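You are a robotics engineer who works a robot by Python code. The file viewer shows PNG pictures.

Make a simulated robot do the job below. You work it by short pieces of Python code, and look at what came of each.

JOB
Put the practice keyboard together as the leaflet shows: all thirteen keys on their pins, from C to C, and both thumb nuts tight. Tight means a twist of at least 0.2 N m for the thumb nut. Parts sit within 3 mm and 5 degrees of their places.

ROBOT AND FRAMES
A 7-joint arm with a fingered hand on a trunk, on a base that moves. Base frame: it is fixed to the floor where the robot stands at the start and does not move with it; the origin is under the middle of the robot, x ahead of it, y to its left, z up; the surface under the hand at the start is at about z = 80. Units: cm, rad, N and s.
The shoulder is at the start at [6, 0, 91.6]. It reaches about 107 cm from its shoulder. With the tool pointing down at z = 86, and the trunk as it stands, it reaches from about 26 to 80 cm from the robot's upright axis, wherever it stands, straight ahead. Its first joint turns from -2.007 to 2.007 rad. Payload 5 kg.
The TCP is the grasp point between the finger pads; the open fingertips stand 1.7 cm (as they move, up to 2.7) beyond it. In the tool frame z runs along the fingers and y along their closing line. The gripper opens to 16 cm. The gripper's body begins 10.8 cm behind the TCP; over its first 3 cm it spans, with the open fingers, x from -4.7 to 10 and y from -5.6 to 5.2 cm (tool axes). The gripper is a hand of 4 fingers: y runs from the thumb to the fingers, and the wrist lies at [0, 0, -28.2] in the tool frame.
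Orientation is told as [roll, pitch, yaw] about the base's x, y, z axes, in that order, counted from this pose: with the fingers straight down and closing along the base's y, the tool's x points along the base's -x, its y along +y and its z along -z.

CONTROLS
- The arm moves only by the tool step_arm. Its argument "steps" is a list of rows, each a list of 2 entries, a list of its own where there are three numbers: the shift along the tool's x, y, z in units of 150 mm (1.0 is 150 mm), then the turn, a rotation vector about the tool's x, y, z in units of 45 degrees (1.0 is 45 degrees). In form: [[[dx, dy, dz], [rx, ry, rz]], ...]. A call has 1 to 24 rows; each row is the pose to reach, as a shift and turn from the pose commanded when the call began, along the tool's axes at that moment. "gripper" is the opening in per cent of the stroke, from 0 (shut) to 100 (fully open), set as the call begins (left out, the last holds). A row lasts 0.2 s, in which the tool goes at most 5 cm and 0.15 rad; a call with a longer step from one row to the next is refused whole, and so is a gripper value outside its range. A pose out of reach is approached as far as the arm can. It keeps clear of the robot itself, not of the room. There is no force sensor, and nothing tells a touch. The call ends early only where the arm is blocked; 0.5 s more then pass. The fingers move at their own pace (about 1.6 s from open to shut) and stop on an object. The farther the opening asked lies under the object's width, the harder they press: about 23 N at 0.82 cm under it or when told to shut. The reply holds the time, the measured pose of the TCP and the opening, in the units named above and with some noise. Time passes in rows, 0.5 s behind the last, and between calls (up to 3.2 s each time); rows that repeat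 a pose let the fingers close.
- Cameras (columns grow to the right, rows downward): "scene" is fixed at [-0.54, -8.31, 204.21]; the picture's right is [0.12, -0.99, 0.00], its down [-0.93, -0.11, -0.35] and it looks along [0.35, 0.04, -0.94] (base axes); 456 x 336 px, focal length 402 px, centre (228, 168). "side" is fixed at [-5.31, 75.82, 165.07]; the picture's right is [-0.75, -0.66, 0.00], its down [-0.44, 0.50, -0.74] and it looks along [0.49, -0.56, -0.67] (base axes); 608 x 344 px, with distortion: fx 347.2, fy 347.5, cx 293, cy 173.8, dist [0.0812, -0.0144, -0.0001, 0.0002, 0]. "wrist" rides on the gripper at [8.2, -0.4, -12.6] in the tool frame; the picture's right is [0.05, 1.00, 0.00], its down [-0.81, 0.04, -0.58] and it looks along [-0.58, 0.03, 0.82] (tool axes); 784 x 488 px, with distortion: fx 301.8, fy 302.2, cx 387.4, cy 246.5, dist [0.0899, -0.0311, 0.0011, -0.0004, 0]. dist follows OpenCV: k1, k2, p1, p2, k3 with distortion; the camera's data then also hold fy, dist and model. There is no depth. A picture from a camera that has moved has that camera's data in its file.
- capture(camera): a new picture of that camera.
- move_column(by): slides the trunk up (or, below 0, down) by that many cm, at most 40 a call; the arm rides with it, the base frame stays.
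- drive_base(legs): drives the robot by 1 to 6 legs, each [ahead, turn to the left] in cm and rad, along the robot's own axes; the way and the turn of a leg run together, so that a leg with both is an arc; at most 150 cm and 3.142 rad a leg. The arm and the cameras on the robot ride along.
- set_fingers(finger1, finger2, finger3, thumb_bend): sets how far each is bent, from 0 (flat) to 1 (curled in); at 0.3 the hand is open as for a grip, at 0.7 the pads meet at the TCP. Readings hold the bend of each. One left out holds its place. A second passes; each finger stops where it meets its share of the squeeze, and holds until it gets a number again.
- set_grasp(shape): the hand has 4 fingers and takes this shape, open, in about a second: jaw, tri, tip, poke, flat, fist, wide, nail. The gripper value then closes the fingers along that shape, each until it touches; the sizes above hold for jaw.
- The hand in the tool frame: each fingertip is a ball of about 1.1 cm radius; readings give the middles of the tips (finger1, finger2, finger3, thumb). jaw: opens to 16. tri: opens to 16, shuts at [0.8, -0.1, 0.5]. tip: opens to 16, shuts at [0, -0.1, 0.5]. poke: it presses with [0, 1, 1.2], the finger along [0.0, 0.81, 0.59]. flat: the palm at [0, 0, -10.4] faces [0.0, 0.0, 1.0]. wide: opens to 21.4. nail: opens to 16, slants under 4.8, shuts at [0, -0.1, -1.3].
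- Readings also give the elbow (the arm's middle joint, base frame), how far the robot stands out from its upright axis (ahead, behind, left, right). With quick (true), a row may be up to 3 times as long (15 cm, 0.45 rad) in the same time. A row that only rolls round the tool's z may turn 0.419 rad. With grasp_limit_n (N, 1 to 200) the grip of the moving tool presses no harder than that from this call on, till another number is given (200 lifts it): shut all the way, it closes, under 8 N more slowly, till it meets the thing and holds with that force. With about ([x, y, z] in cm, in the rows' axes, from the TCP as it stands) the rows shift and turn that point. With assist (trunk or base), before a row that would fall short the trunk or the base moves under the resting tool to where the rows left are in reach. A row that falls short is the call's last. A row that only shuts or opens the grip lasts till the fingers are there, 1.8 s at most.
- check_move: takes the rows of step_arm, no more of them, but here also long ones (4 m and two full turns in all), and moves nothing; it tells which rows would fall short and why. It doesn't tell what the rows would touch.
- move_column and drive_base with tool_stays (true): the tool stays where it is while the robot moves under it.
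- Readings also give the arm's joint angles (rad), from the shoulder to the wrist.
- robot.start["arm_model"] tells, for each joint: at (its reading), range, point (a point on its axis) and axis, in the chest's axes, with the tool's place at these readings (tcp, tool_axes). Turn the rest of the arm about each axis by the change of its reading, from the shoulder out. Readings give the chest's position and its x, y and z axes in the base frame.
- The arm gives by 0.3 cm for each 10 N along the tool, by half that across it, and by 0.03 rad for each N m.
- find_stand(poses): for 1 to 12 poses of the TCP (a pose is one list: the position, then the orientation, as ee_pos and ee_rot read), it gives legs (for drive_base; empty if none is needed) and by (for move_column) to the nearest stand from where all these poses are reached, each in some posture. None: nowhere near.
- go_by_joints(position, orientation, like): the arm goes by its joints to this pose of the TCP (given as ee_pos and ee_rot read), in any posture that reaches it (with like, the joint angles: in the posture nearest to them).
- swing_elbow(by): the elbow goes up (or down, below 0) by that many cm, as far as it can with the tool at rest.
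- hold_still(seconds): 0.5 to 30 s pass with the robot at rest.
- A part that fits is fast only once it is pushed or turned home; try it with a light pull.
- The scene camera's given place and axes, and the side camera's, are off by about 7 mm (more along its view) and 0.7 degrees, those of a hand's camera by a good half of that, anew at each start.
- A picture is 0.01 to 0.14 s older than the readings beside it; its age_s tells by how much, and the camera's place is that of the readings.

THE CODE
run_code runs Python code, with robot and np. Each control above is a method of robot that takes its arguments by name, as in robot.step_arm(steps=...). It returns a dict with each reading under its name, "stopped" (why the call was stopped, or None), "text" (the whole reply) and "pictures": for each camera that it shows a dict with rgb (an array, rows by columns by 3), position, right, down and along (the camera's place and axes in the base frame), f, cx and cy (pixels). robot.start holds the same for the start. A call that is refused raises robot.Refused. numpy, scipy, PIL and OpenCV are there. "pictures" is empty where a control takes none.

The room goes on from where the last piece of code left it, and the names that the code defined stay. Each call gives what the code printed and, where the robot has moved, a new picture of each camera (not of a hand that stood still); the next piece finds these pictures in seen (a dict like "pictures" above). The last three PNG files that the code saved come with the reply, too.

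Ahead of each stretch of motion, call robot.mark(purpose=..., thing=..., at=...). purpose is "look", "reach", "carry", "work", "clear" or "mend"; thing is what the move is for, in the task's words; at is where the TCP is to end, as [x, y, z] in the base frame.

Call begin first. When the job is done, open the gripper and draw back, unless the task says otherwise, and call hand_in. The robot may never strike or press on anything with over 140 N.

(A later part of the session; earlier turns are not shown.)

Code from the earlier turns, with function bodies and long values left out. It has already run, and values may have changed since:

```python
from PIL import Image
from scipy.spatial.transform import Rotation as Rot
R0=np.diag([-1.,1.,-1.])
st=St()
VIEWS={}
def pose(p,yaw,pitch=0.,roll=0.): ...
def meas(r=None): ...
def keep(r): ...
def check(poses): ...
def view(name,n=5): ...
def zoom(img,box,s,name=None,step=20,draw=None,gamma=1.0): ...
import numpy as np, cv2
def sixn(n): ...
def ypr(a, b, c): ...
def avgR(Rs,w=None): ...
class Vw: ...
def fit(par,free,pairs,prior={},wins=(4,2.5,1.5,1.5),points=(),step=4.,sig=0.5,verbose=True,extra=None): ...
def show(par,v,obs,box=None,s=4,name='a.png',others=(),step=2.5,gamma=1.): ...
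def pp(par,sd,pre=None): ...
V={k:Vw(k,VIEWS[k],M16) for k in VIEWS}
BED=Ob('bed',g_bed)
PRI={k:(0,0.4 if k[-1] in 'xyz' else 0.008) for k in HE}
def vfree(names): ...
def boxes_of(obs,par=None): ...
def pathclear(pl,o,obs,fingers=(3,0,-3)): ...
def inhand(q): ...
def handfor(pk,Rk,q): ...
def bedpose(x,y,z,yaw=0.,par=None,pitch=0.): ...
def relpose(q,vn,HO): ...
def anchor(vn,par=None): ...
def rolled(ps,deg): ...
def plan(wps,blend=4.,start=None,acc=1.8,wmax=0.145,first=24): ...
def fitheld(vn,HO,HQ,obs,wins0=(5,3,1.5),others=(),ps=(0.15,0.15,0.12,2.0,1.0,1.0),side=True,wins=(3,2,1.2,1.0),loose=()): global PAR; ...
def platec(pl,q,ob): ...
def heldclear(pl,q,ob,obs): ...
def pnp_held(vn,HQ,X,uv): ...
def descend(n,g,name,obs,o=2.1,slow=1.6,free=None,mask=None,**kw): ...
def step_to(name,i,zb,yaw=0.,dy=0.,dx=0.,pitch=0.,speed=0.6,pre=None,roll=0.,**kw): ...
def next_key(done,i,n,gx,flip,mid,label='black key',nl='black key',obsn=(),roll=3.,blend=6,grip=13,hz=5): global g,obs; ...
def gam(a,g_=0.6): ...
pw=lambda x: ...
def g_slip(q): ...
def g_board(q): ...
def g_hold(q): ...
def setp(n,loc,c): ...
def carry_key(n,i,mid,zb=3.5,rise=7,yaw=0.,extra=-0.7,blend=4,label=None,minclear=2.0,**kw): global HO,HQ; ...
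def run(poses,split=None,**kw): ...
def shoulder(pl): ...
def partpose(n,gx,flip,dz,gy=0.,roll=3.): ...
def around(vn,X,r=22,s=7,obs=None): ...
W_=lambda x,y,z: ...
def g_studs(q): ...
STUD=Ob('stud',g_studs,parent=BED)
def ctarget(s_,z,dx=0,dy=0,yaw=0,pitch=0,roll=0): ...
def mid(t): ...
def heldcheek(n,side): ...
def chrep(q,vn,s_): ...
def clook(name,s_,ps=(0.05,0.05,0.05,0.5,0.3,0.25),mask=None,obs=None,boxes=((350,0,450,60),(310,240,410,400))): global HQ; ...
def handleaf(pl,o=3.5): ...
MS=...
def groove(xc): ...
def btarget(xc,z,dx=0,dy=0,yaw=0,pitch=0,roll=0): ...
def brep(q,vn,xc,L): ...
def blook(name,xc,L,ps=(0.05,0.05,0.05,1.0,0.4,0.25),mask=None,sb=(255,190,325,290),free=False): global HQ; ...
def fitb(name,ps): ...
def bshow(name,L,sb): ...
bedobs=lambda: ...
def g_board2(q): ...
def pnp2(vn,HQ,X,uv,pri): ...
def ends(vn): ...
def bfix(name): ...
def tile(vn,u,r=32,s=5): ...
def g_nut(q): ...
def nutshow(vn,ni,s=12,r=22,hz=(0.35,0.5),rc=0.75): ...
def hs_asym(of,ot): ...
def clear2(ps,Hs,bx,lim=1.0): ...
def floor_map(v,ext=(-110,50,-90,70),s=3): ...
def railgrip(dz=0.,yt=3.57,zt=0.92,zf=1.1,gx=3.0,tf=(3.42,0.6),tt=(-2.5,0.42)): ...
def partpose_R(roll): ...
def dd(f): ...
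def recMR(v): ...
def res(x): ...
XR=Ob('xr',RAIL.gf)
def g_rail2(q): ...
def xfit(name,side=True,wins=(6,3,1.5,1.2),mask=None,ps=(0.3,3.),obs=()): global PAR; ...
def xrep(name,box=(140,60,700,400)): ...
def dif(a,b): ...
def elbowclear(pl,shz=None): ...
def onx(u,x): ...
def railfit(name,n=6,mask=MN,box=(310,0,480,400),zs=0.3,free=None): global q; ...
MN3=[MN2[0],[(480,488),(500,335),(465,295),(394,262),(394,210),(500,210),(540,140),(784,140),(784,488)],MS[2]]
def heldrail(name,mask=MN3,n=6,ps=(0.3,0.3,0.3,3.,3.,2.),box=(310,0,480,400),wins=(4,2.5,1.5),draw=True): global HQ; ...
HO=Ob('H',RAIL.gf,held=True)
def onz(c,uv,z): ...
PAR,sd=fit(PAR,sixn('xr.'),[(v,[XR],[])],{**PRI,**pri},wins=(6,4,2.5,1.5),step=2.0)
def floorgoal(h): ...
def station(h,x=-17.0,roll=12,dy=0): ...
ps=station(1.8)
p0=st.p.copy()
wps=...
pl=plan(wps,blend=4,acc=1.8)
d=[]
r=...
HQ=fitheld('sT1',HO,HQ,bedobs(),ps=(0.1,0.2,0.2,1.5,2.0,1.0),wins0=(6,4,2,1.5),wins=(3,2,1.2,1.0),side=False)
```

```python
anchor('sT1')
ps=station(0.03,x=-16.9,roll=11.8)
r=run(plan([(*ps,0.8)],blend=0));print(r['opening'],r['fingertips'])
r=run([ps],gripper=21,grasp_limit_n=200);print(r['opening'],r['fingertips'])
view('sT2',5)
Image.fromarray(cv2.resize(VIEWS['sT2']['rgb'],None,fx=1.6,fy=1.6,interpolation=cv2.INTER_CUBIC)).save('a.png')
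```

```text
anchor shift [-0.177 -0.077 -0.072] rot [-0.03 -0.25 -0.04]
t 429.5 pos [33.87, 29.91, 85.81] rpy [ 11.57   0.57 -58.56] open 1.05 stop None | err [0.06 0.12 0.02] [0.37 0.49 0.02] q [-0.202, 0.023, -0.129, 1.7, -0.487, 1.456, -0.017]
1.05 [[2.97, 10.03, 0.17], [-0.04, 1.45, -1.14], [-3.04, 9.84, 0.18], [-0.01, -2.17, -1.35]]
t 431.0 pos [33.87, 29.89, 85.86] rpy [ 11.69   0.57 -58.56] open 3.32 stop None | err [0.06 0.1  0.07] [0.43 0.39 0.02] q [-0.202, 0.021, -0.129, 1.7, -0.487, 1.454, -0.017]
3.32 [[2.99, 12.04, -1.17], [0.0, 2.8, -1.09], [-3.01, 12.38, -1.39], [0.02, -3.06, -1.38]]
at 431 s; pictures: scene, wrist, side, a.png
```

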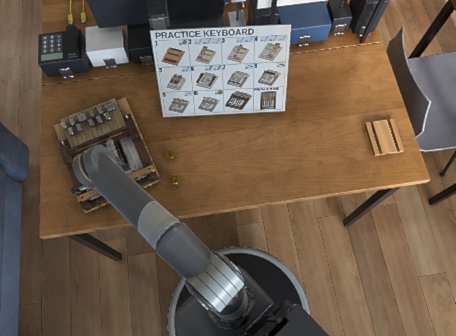

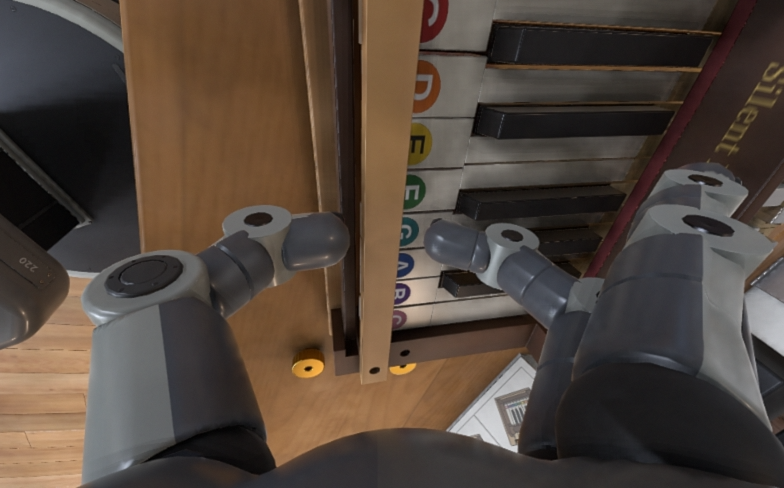

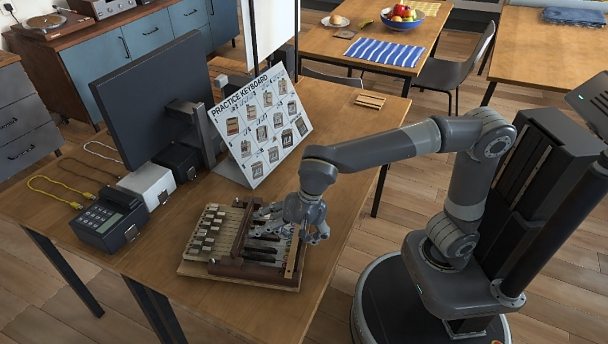

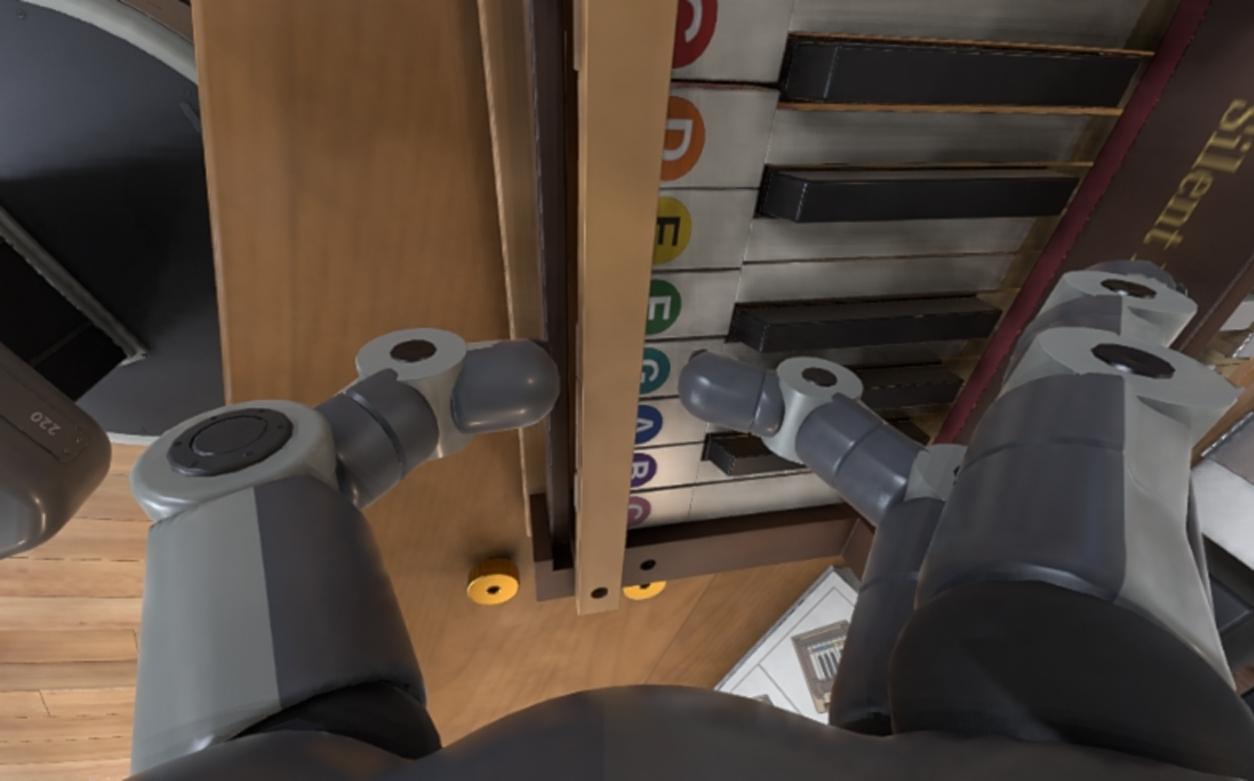

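```python
byaw=np.degrees(PAR['bed.c'])
ph_=bedpose(-17.3,-5.72,9.5)[0]
robot.mark(purpose='clear',thing='stop rail',at=[float(a) for a in ph_])
pl=plan([(st.p+[0,0,2.0],st.R,1.2),pose(ph_,byaw-90)],blend=1.5);print(len(pl))
r=run(pl)
robot.mark(purpose='reach',thing='stop rail',at=[float(a) for a in bedpose(-16.9,-5.72,4.05)[0]])
r=robot.set_grasp(shape='jaw');keep(r)
r=robot.move_column(by=33,tool_stays=True);keep(r);print(r['text'][:900])
```

```text
5
t 432.5 pos [31.78, 32.08, 92.56] rpy [  0.     0.34 -58.56] open 3.34 stop None | err [0.15 0.07 0.09] [0.29 0.18 0.02] q [-0.194, 0.19, -0.122, 1.314, -0.634, 2.005, -0.279]
time: 438.7
ee_pos: [31.92, 32.12, 92.49]
ee_rot: [0.0, 0.006, -1.022]
opening: 15.97
shape: jaw
bend: [0.29, 0.3, 0.3, 0.3]
fingertips: [[2.97, 9.07, 0.59], [0.03, 9.04, 0.63], [-2.91, 9.13, 0.61], [0.07, -9.23, 0.38]]
joint angles: [-0.18, 0.389, -0.103, 1.918, -0.195, 0.974, 0.094]
elbow: [12.4, 6.74, 144.04]
trunk travel left (down, up): [-70.8, 28.2]
robot x, y, heading: [-1.04, -13.28, 0.857]
stands out: [67.1, 30.2, 34.5, 34.5]
chest position: [-1.05, -13.48, 109.73]
chest axes: [[0.654, 0.7565, -0.0001], [-0.7565, 0.654, -0.0001], [0.0, 0.0001, 1.0]]
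at 439 s; pictures: scene, wrist, side
```

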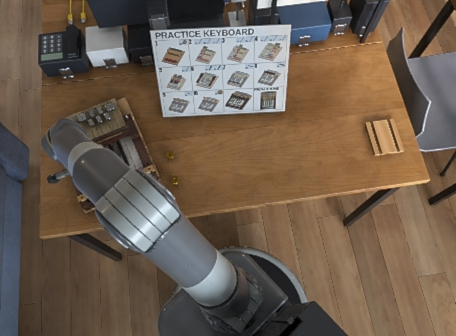

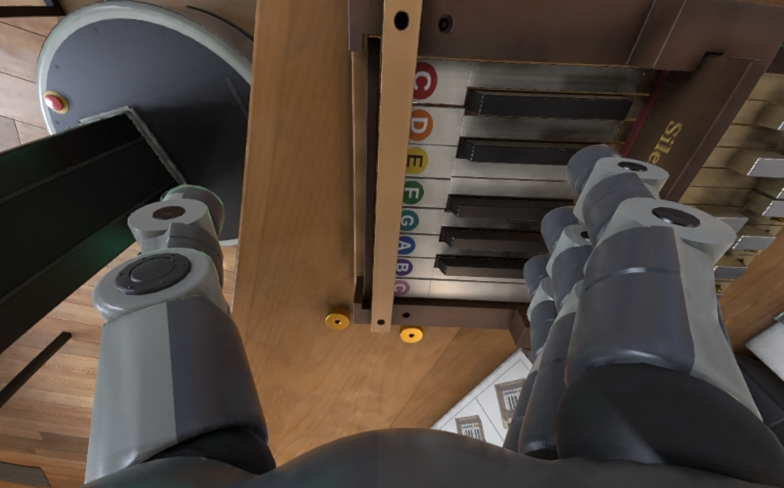

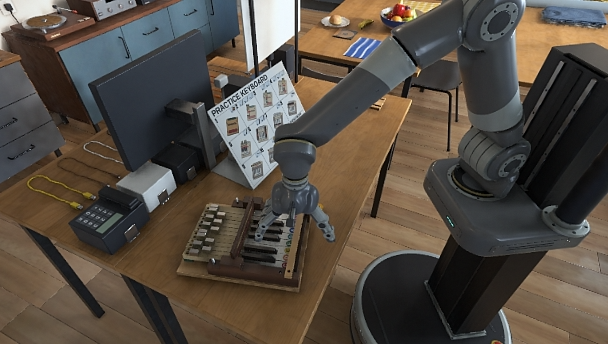

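```python
MO=[[(80,488),(88,280),(125,205),(165,180),(228,185),(232,280),(278,440),(278,488)],[(495,488),(520,255),(540,205),(565,190),(565,145),(620,138),(675,165),(742,220),(725,310),(784,420),(784,488)],MS[2]]
view('sT3',6);V['sT3']=Vw('sT3',VIEWS['sT3'],MO);v=V['sT3']
p,R=bedpose(-16.9,-8.72,2.62);PAR.update({'xr.x':p[0],'xr.y':p[1],'xr.z':p[2],'xr.a':0.,'xr.b':0.,'xr.c':PAR['bed.c']+np.pi/2})
PAR,sd=fit(PAR,vfree(['sT3']),[(v,bedobs(),[XR])],PRI,wins=(6,3,1.5),verbose=False);pp(PAR,sd,'sT3')
pri={k:(PAR[k],s_) for k,s_ in zip(sixn('xr.'),(0.5,0.5,0.05,0.003,0.003,0.05))}
PAR,sd=fit(PAR,sixn('xr.')+vfree(['sT3']),[(v,[XR]+bedobs(),[])],{**PRI,**pri},wins=(5,3,1.5,1.2),step=2.5,verbose=False);pp(PAR,sd,('xr.','sT3'))
def inbed(o,v=None,par=None):
    par=par or PAR;pk,Rk=o.T(par,v) if v is not None else o.T(par);pb,Rb=BED.T(par);return (Rb.T@(pk-pb)).round(3),np.degrees(Rot.from_matrix(Rb.T@Rk).as_euler('xyz')).round(2)
print(inbed(XR,v))
show(PAR,v,[XR]+bedobs(),(320,0,680,360),3,'a.png')
bx=boxes_of(bedobs())
for hz in (1.45,1.55):   # TCP above the rail's bottom
  for tilt in (0,-3,-4,-6):
    out=[]
    for zb in (4.2,4.0,3.8):
        p,R=bedpose(3.287,-8.717,zb);Rh=rolled(pose(p,byaw-90),tilt)[1]
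        ps=(p-Rh@[-3,0,hz],Rh)
        out.append(clear2(ps,hs_asym(1.75,1.75),bx,0.8))
    print(hz,tilt,out)
```

```text
sT3~x=-0.078(0.006) sT3~y=-0.067(0.007) sT3~z=-0.062(0.008) sT3~a=0.228(0.033) sT3~b=-0.006(0.037) sT3~c=-0.113(0.020)
xr.x=33.559(0.006) xr.y=29.700(0.006) xr.z=85.568(0.027) xr.a=0.015(0.170) xr.b=-0.210(0.131) xr.c=121.161(0.027) sT3~x=-0.059(0.006) sT3~y=-0.056(0.006) sT3~z=-0.064(0.007) sT3~a=0.198(0.029) sT3~b=0.017(0.031) sT3~c=-0.118(0.017)
(array([-16.857,  -8.698,   2.594]), array([ 1.000e-02, -2.100e-01,  8.973e+01]))
1.45 0 [{'sk1': (0.63, '3'), 'sk4': (0.79, '1'), 'sboard': (0.14, 'T')}, {'sk1': (0.43, '3'), 'sk4': (0.61, '1'), 'sk5': (0.63, '1'), 'sboard': (0.01, 'T')}, {'sk1': (0.23, '3'), 'sk4': (0.43, '1'), 'sk5': (0.45, '1'), 'sboard': (-0.11, 'T')}]
1.45 -3 [{'sk1': (0.53, '3'), 'sk4': (0.69, '1'), 'sk5': (0.71, '1'), 'sboard': (0.42, 'T')}, {'sk1': (0.33, '3'), 'sk4': (0.52, '1'), 'sk5': (0.53, '1'), 'sboard': (0.28, 'T')}, {'sk1': (0.13, '3'), 'sk4': (0.34, '1'), 'sk5': (0.36, '1'), 'sboard': (0.16, 'T')}]
1.45 -4 [{'sk1': (0.49, '3'), 'sk4': (0.66, '1'), 'sk5': (0.68, '1'), 'sboard': (0.51, 'T')}, {'sk1': (0.29, '3'), 'sk4': (0.48, '1'), 'sk5': (0.5, '1'), 'sboard': (0.38, 'T')}, {'sk1': (0.09, '3'), 'sk4': (0.31, '1'), 'sk5': (0.33, '1'), 'sboard': (0.25, 'T')}]
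1.45 -6 [{'sk1': (0.42, '3'), 'sk4': (0.6, '1'), 'sk5': (0.61, '1'), 'sboard': (0.69, 'T')}, {'sk1': (0.22, '3'), 'sk4': (0.42, '1'), 'sk5': (0.44, '1'), 'sboard': (0.56, 'T')}, {'sk1': (0.02, '3'), 'sk4': (0.25, '1'), 'sk5': (0.27, '1'), 'sboard': (0.44, 'T')}]
1.55 0 [{'sk1': (0.73, '3'), 'sboard': (0.22, 'T')}, {'sk1': (0.53, '3'), 'sk4': (0.7, '1'), 'sk5': (0.71, '1'), 'sboard': (0.07, 'T')}, {'sk1': (0.33, '3'), 'sk4': (0.52, '1'), 'sk5': (0.54, '1'), 'sboard': (-0.05, 'T')}]
1.55 -3 [{'sk1': (0.63, '3'), 'sk4': (0.79, '1'), 'sboard': (0.5, 'T')}, {'sk1': (0.43, '3'), 'sk4': (0.6, '1'), 'sk5': (0.62, '1'), 'sboard': (0.35, 'T')}, {'sk1': (0.23, '3'), 'sk4': (0.43, '1'), 'sk5': (0.45, '1'), 'sboard': (0.23, 'T')}]
1.55 -4 [{'sk1': (0.59, '3'), 'sk4': (0.75, '1'), 'sk5': (0.77, '1'), 'sboard': (0.58, 'T')}, {'sk1': (0.39, '3'), 'sk4': (0.57, '1'), 'sk5': (0.59, '1'), 'sboard': (0.45, 'T')}, {'sk1': (0.19, '3'), 'sk4': (0.4, '1'), 'sk5': (0.42, '1'), 'sboard': (0.32, 'T')}]
1.55 -6 [{'sk1': (0.52, '3'), 'sk4': (0.69, '1'), 'sk5': (0.7, '1'), 'sboard': (0.73, 'T')}, {'sk1': (0.32, '3'), 'sk4': (0.51, '1'), 'sk5': (0.53, '1'), 'sboard': (0.63, 'T')}, {'sk1': (0.12, '3'), 'sk4': (0.34, '1'), 'sk5': (0.35, '1'), 'sboard': (0.51, 'T')}]
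at 439 s; pictures: a.png
```

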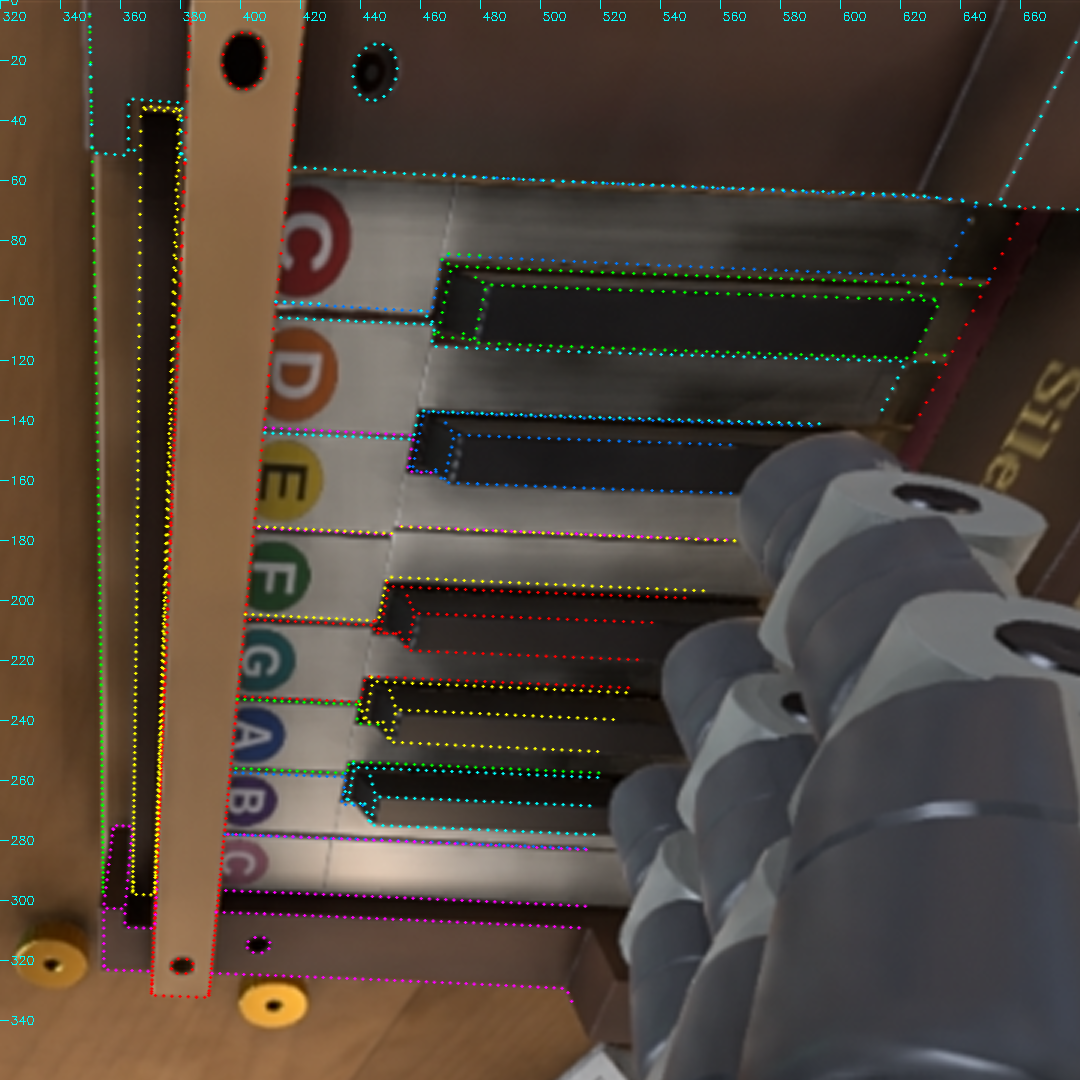

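```python
anchor('sT3')
def railgoal(h):
    pk,Rk=XR.T(PAR,v);y=np.degrees(PAR['xr.c'])-180;R=pose(pk,y)[1]
    return (pk-R@[-3.0,0,h],R)
g=railgoal(3.4)
pl=plan([(*g,0.45)],blend=0);print(len(pl))
r=run(pl,gripper=18,grasp_limit_n=200);print(r['fingertips'],r['opening'])
MJ=[[(95,488),(140,295),(140,255),(262,232),(266,198),(335,185),(368,195),(368,240),(340,290),(278,320),(280,488)],[(470,488),(470,350),(398,285),(404,235),(408,195),(412,140),(450,132),(540,142),(540,175),(660,195),(660,260),(740,390),(784,420),(784,488)],MS[2]]
def railbed(name,mask=MJ):
    global PAR,v
    view(name,6);V[name]=Vw(name,VIEWS[name],mask);v=V[name]
    PAR,sd=fit(PAR,vfree([name]),[(v,[XR]+bedobs(),[])],PRI,wins=(5,3,1.5),verbose=False)
    pri={k:(PAR[k],s_) for k,s_ in zip(sixn('xr.'),(0.03,0.03,0.02,0.002,0.002,0.002))}
    PAR,sd=fit(PAR,sixn('xr.')+vfree([name]),[(v,[XR]+bedobs(),[])],{**PRI,**pri},wins=(2.5,1.5,1.2),step=2.5,verbose=False);pp(PAR,sd,(name,))
    ph,Rh=v.hand(PAR);pk,Rk=XR.T(PAR,v);print('in bed',inbed(XR,v),'in tool',(Rh.T@(pk-ph)).round(3),np.degrees(Rot.from_matrix((Rh@R0).T@Rk).as_euler('xyz')).round(2))
    show(PAR,v,[XR]+bedobs(),(300,0,660,400),3,'a.png')
railbed('sT4')
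```

```text
anchor shift [ 0.193  0.011 -0.068] rot [ 0.55  0.29 -0.15]
8
t 440.8 pos [32.05, 32.42, 89.05] rpy [ -0.29   0.   -58.61] open 4.33 stop None | err [0.04 0.15 0.08] [-0.15  0.24  0.23] q [-0.18, 0.454, -0.099, 1.922, -0.173, 0.901, 0.115]
[[3.01, 2.65, 0.68], [-0.02, 2.63, 0.71], [-3.02, 2.61, 0.63], [-0.01, -4.12, 0.5]] 4.33
sT4~x=-0.032(0.004) sT4~y=-0.161(0.004) sT4~z=-0.011(0.007) sT4~a=0.186(0.027) sT4~b=-0.049(0.033) sT4~c=-0.094(0.018)
in bed (array([-16.866,  -8.696,   2.604]), array([ 1.00e-02, -2.40e-01,  8.98e+01])) in tool [-3.046  0.047  3.471] [-1.8000e-01 -1.2000e-01  1.7991e+02]
at 441 s; pictures: scene, wrist, side, a.png
```

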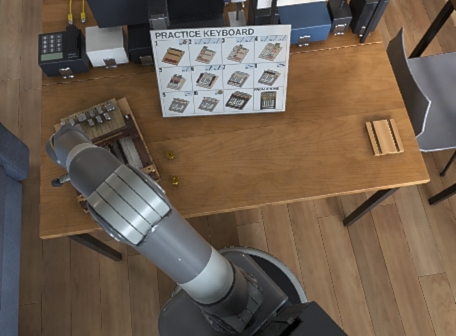

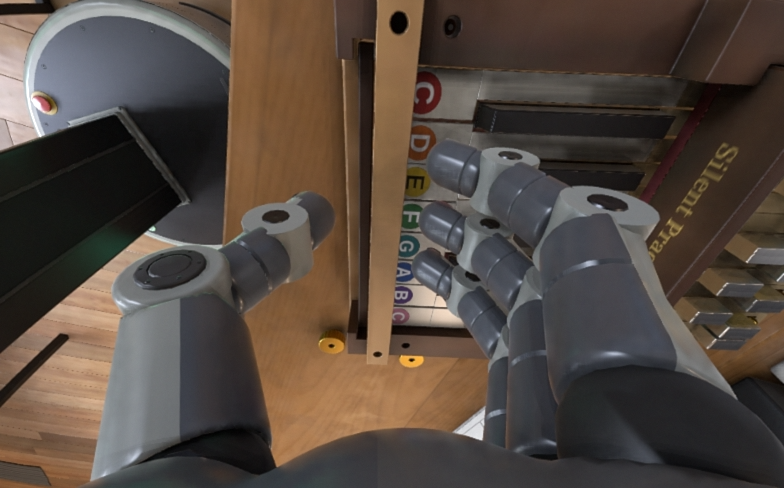

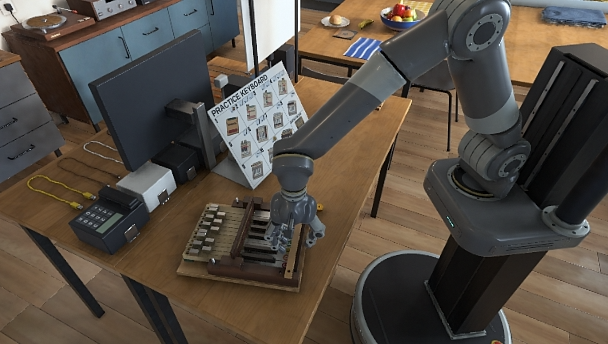

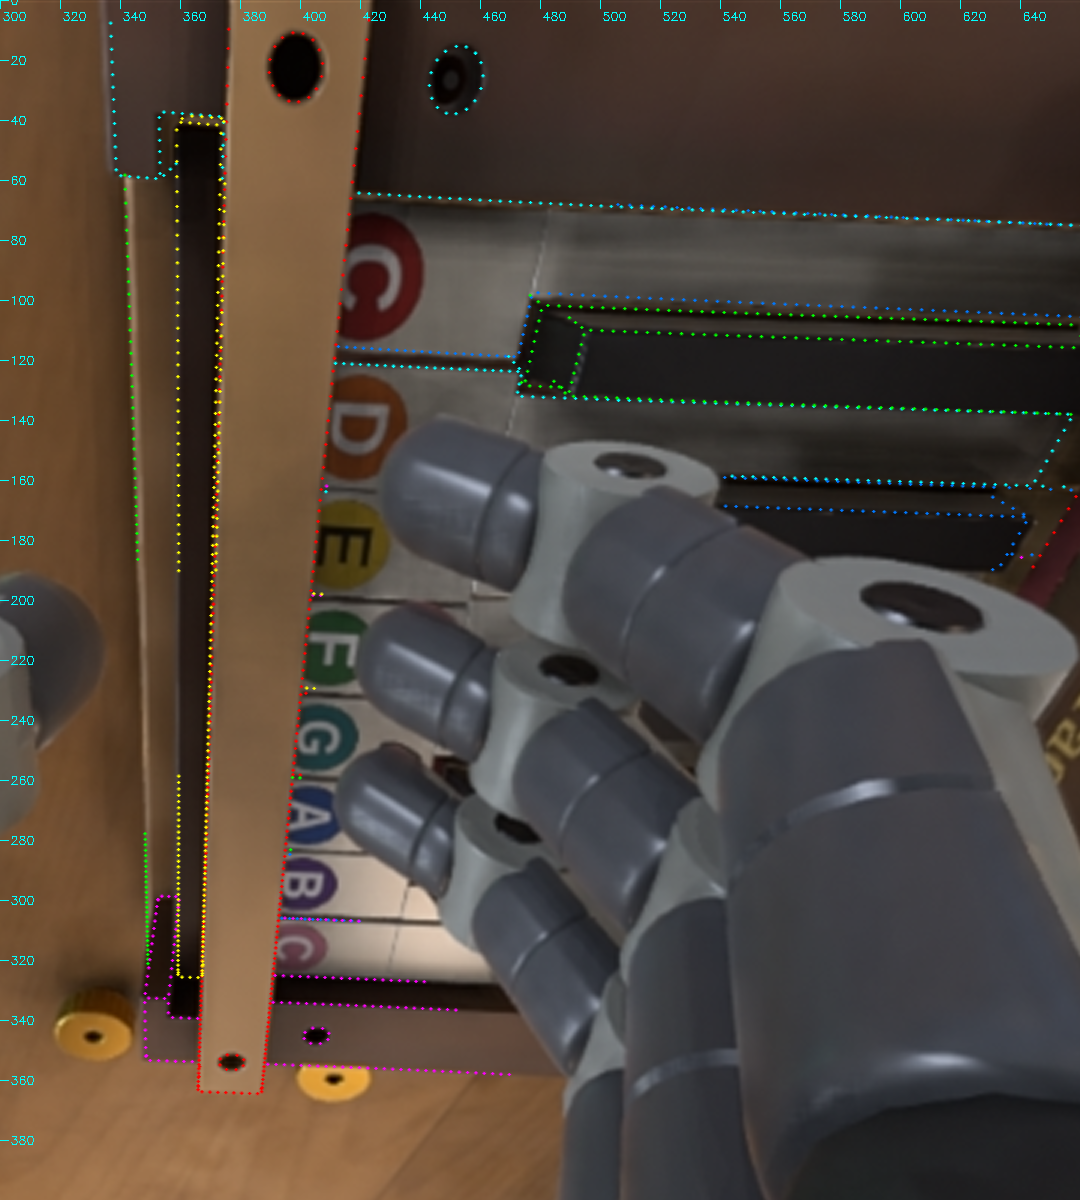

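```python
anchor('sT4')
g=railgoal(1.42)
r=run(plan([(*g,0.6)],blend=0));print(r['fingertips'],r['opening'])
railbed('sT5')
ph,Rh=v.hand(PAR);t=Rh.T@(XR.T(PAR,v)[0]-ph)
if 1.25<t[2]<1.53:
    r=run([g]*3,gripper=0,grasp_limit_n=8);print(r['fingertips'],r['opening'])
```

```text
anchor shift [-0.066  0.007  0.087] rot [0.   0.22 0.16]
t 442.2 pos [32.1, 32.18, 87.07] rpy [  0.17  -0.34 -58.61] open 2.83 stop None | err [ 0.1  -0.08  0.07] [-0.2  -0.33  0.16] q [-0.182, 0.487, -0.099, 1.936, -0.157, 0.84, 0.136]
[[3.04, 2.54, 0.57], [0.0, 2.57, 0.6], [-2.98, 2.44, 0.59], [0.02, -2.63, 0.38]] 2.83
sT5~x=-0.065(0.003) sT5~y=-0.008(0.003) sT5~z=-0.066(0.006) sT5~a=0.269(0.024) sT5~b=0.005(0.032) sT5~c=-0.052(0.017)
in bed (array([-16.867,  -8.684,   2.617]), array([ 1.000e-02, -2.200e-01,  8.976e+01])) in tool [-2.908 -0.021  1.464] [  0.22  -0.32 179.84]
t 443.8 pos [32.07, 32.18, 87.06] rpy [  0.17  -0.23 -58.61] open 1.46 stop None | err [ 0.07 -0.08  0.06] [-0.11 -0.27  0.16] q [-0.182, 0.487, -0.099, 1.937, -0.157, 0.838, 0.136]
[[3.03, 1.77, 0.7], [-0.04, 1.64, 0.74], [-2.94, 1.72, 0.54], [0.0, -1.85, 0.39]] 1.46
at 444 s; pictures: scene, wrist, side, a.png
```

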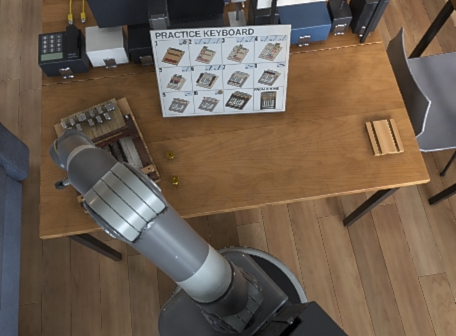

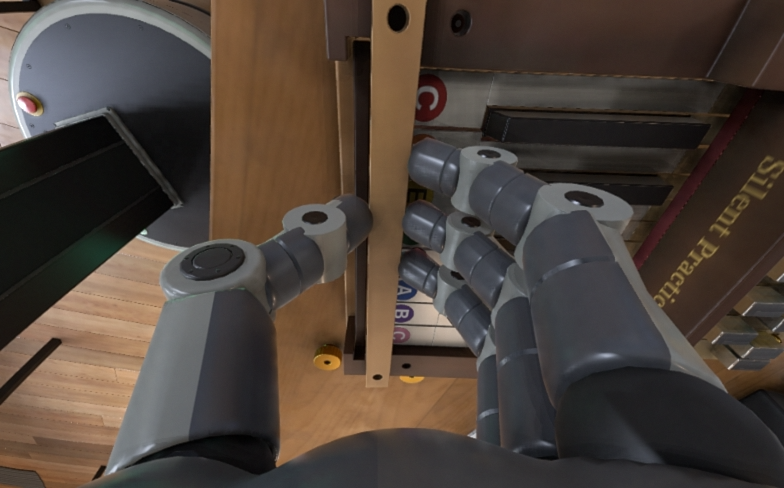

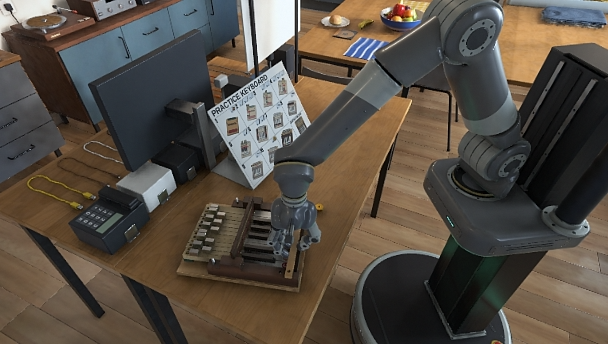

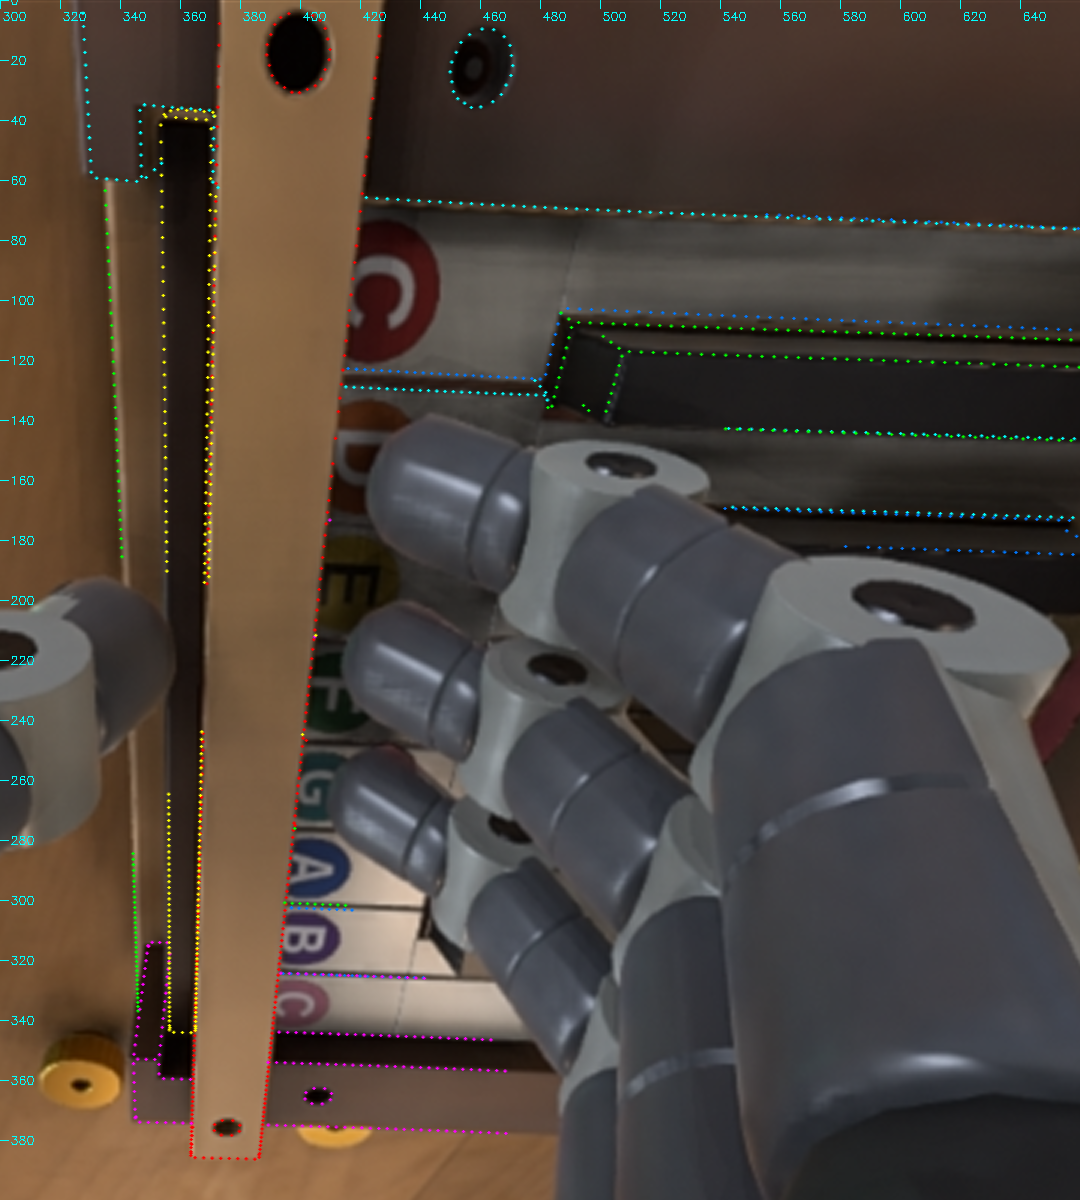

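```python
robot.mark(purpose='carry',thing='stop rail',at=[float(a) for a in bedpose(3.29,-5.8,5.4)[0]])
anchor('sT5')
r=run(plan([(st.p+[0,0,2.2],st.R,0.9)],blend=0));print(r['fingertips'],r['opening'])
MH=[[(105,488),(155,295),(155,255),(275,232),(280,200),(345,188),(378,195),(378,240),(350,290),(285,320),(285,488)],[(470,488),(470,350),(392,285),(395,240),(398,195),(402,140),(450,130),(525,140),(525,175),(640,190),(640,260),(740,390),(784,420),(784,488)],MS[2]]
HQ=dict(zip(sixn('H.'),[2.93,0.0,-1.46,0.004,0,0]))
view('hS1',6);V['hS1']=Vw('hS1',VIEWS['hS1'],MH)
HQ=fitheld('hS1',HO,HQ,bedobs(),ps=(0.15,0.2,0.2,1.5,2.0,1.0),wins0=(5,3,1.5),wins=(3,2,1.2,1.0),side=False)
print(relpose(HQ,'hS1',HO)[::2])
show(HQ,V['hS1'],[HO]+bedobs(),(300,0,660,400),3,'a.png')
```

```text
anchor shift [ 0.047 -0.062  0.051] rot [ 0.03 -0.24  0.12]
t 444.9 pos [32.11, 32.38, 89.15] rpy [  0.17  -0.23 -58.61] open 1.45 stop None | err [ 0.07  0.18 -0.1 ] [-0.13 -0.03  0.04] q [-0.185, 0.449, -0.103, 1.927, -0.176, 0.892, 0.126]
[[3.03, 1.77, 0.7], [-0.04, 1.64, 0.74], [-2.94, 1.72, 0.54], [0.0, -1.85, 0.39]] 1.45
H.x=2.929(0.005) H.y=-0.028(0.006) H.z=-1.341(0.022) H.a=-2.149(0.376) H.b=0.550(0.115) H.c=0.310(0.016) hS1~x=-0.015(0.004) hS1~y=-0.068(0.004) hS1~z=-0.030(0.007) hS1~a=0.072(0.028) hS1~b=0.044(0.028) hS1~c=-0.105(0.017)
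H:0.15 bed:0.39 sC:0.41 sE:0.30 sD:0.33 sF:0.42 sG:0.14 sA:0.42 sB:0.40 sC2:0.45 sk2:0.44 sk3:0.41 sk1:0.30 sk4:0.47 sk5:0.46 scR:0.22 scL:0.28 sslip:0.31 sboard:0.70
(array([-16.84481804,  -8.67090269,   4.85102386]), array([ -1.98124329,   0.44955171, -89.85357274]))
at 445 s; pictures: scene, wrist, side, a.png
```

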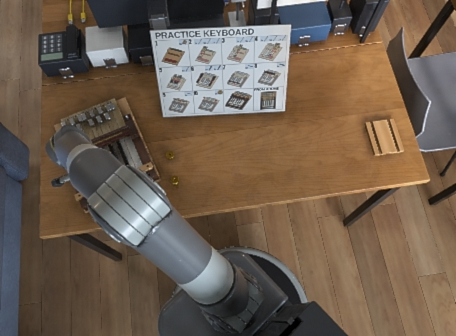

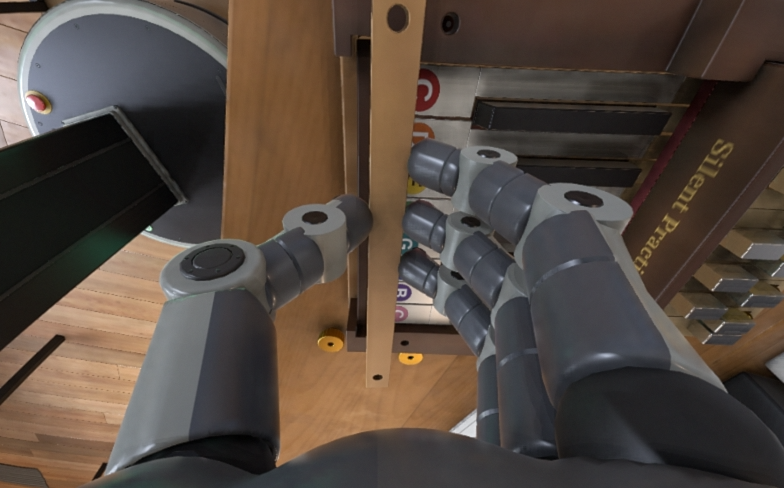

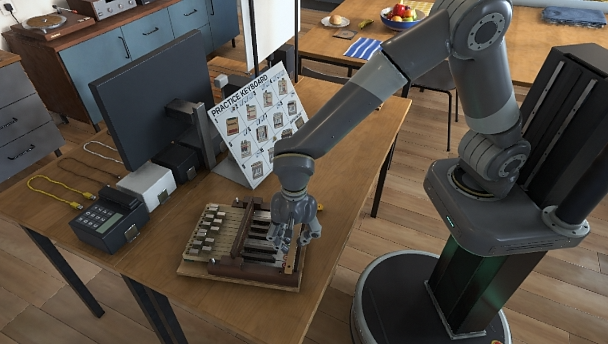

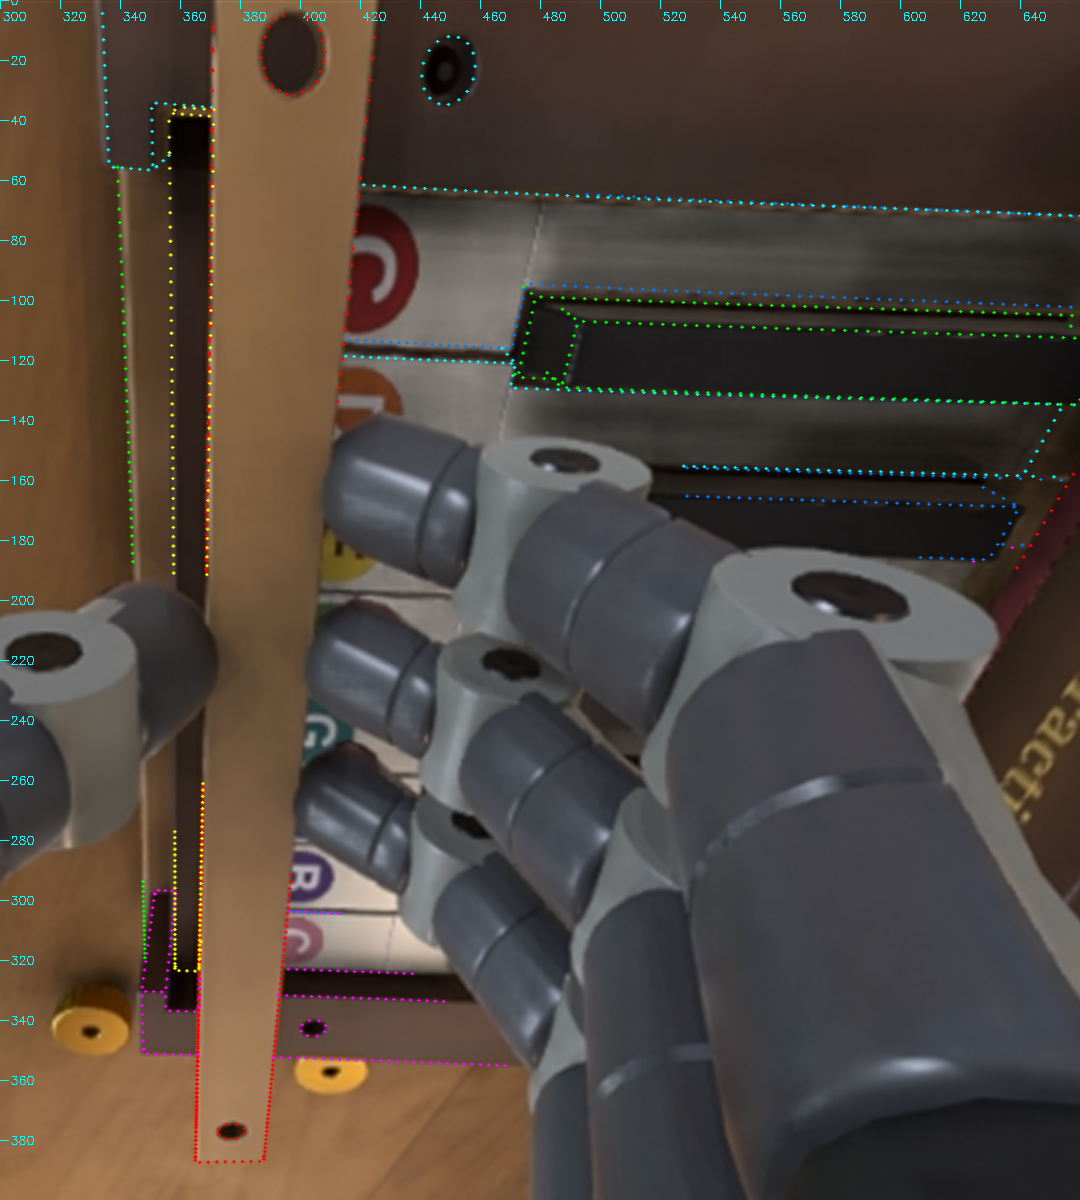

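```python
anchor('hS1')
sR=np.array([3.292,-19.602]);sL=np.array([3.282,2.168]);sm=(sR+sL)/2
def rtarget(z,dx=0,dy=0,yaw=0,roll=-4.,pitch=0):
    p,R=bedpose(sm[0]+dx,sm[1]+dy,z,-89.974+yaw);return handfor(p,R@ypr(np.radians(roll),np.radians(pitch),0),HQ)
def rrep(q,vn):
    t,R,a=relpose(q,vn,HO);o=[]
    for s_,S_ in ((-1,sL),(1,sR)):
        h=t+R@[s_*10.89,0,0];o.append(np.r_[h[:2]-S_,h[2]].round(3).tolist())
    print('hole bottoms vs studs: L',o[0],'R',o[1],'angles',a.round(2));return np.array(o)
g=rtarget(5.3);print(g[0],np.degrees(Rot.from_matrix(g[1]@R0).as_euler('xyz')))
wps=[(*rtarget(8.8,dx=-10,roll=-3),3.5),(*rtarget(9.2,dx=0.3),3.5),(*g,1.2)]
pl=plan(wps,blend=2.0,acc=1.2)
print(len(pl),pathclear(pl,1.6,bedobs()));heldclear(pl,HQ,HO,bedobs())
rr=check(pl)
```

```text
anchor shift [ 0.012  0.048 -0.089] rot [-0.02  0.04 -0.08]
[49.2960634  42.7415408  89.58450437] [ -1.84849956  -0.55939466 -58.839005  ]
11 {'sboard': (0.86, 'T')}
held part to others {'scR': (1.6, 10), 'scL': (1.57, 10)}
11 rows; check: every row is in reach
fingertips at the last pose, as now bent (base frame): [[49.3, 46.3, 88.8], [50.7, 43.7, 88.8], [52.4, 41.2, 89.0], [47.7, 41.8, 89.3]]
at 445 s; pictures: scene, wrist, side
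```

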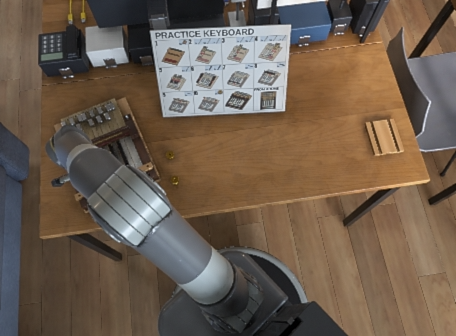

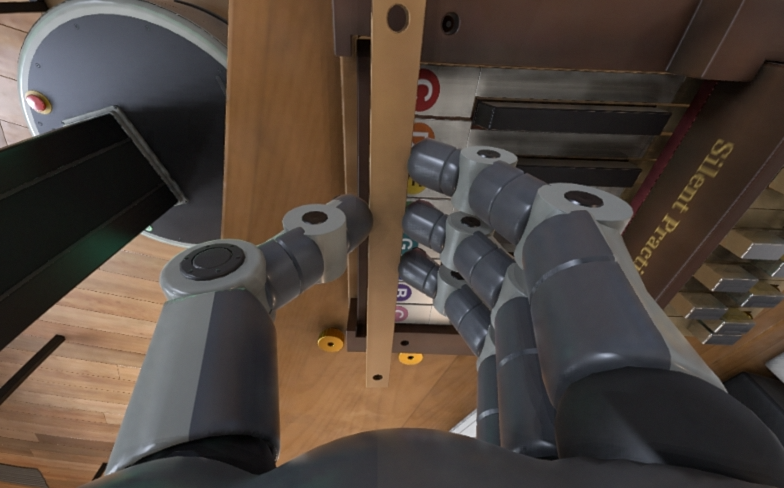

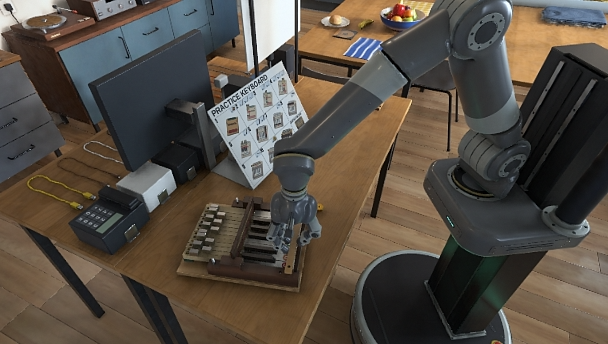

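```python
RROLL=-5.5
g=rtarget(5.2,roll=RROLL)
wps=[(*rtarget(8.8,dx=-10,roll=-3),3.5),(*rtarget(9.2,dx=0.3,roll=RROLL),3.5),(*g,1.0)]
pl=plan(wps,blend=2.0,acc=1.2)
r=run(pl);print(r['opening'],r['fingertips'])
def rlook(name,ps=(0.05,0.06,0.08,0.3,0.5,0.3),side=True):
    global HQ
    view(name,6);V[name]=Vw(name,VIEWS[name],MH)
    HQ=fitheld(name,HO,HQ,[STUD]+bedobs(),ps=ps,wins0=(5,3,1.5),wins=(2.5,1.5,1.2,1.0),side=side)
    o=rrep(HQ,name)
    show(HQ,V[name],[HO,STUD]+bedobs(),(200,0,600,400),3,'a.png')
    v=V[name];c=v.cam(PAR);pb,Rb=BED.T(PAR);th=np.linspace(0,2*np.pi,24,endpoint=False)
    ring=lambda S_,z,r_:c.proj(np.c_[S_[0]+r_*np.cos(th),S_[1]+r_*np.sin(th),z+0*th]@Rb.T+pb)
    a=zoom(VIEWS[name]['rgb'],(372,0,422,40),12,None,10,draw=[(ring(sL,4.4,0.29),(255,0,0))],gamma=0.7)
    b=zoom(VIEWS[name]['rgb'],(372,0,422,40),12,None,10,gamma=0.7)
    d=zoom(VIEWS[name]['rgb'],(350,355,400,395),12,None,10,draw=[(ring(sR,4.4,0.29),(255,0,0))],gamma=0.7)
    Image.fromarray(np.hstack([a,b,d])).save('b.png')
    return o
o=rlook('hS2')
```

```text
t 447.8 pos [49.26, 42.93, 89.54] rpy [ -3.32  -0.86 -58.67] open 1.42 stop None | err [-0.07  0.17  0.06] [-0.24 -0.17  0.15] q [-0.038, 0.939, -0.113, 1.04, -0.323, 1.456, -0.175]
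1.42 [[2.94, 1.75, 0.6], [-0.04, 1.64, 0.74], [-2.94, 1.72, 0.54], [0.03, -2.01, 0.42]]
H.x=2.914(0.004) H.y=-0.050(0.004) H.z=-1.404(0.019) H.a=-2.253(0.237) H.b=1.128(0.096) H.c=0.620(0.014) hS2~x=-0.021(0.003) hS2~y=-0.116(0.003) hS2~z=-0.056(0.004) hS2~a=-0.187(0.021) hS2~b=0.041(0.024) hS2~c=-0.134(0.010)
H:0.17 bed:0.88 sC:0.41 sE:0.26 sD:0.35 sF:0.53 sG:0.31 sA:0.64 sB:0.49 sC2:0.32 sk2:0.65 sk3:1.16 sk1:0.43 sk4:0.32 sk5:0.43 scR:0.40 scL:0.34 sslip:0.41 sboard:0.44 H:0.52
hole bottoms vs studs: L [-0.109, 0.094, 5.138] R [0.007, 0.084, 5.097] angles [ -5.73   0.11 -89.67]
at 448 s; pictures: scene, wrist, side, a.png, b.png
```

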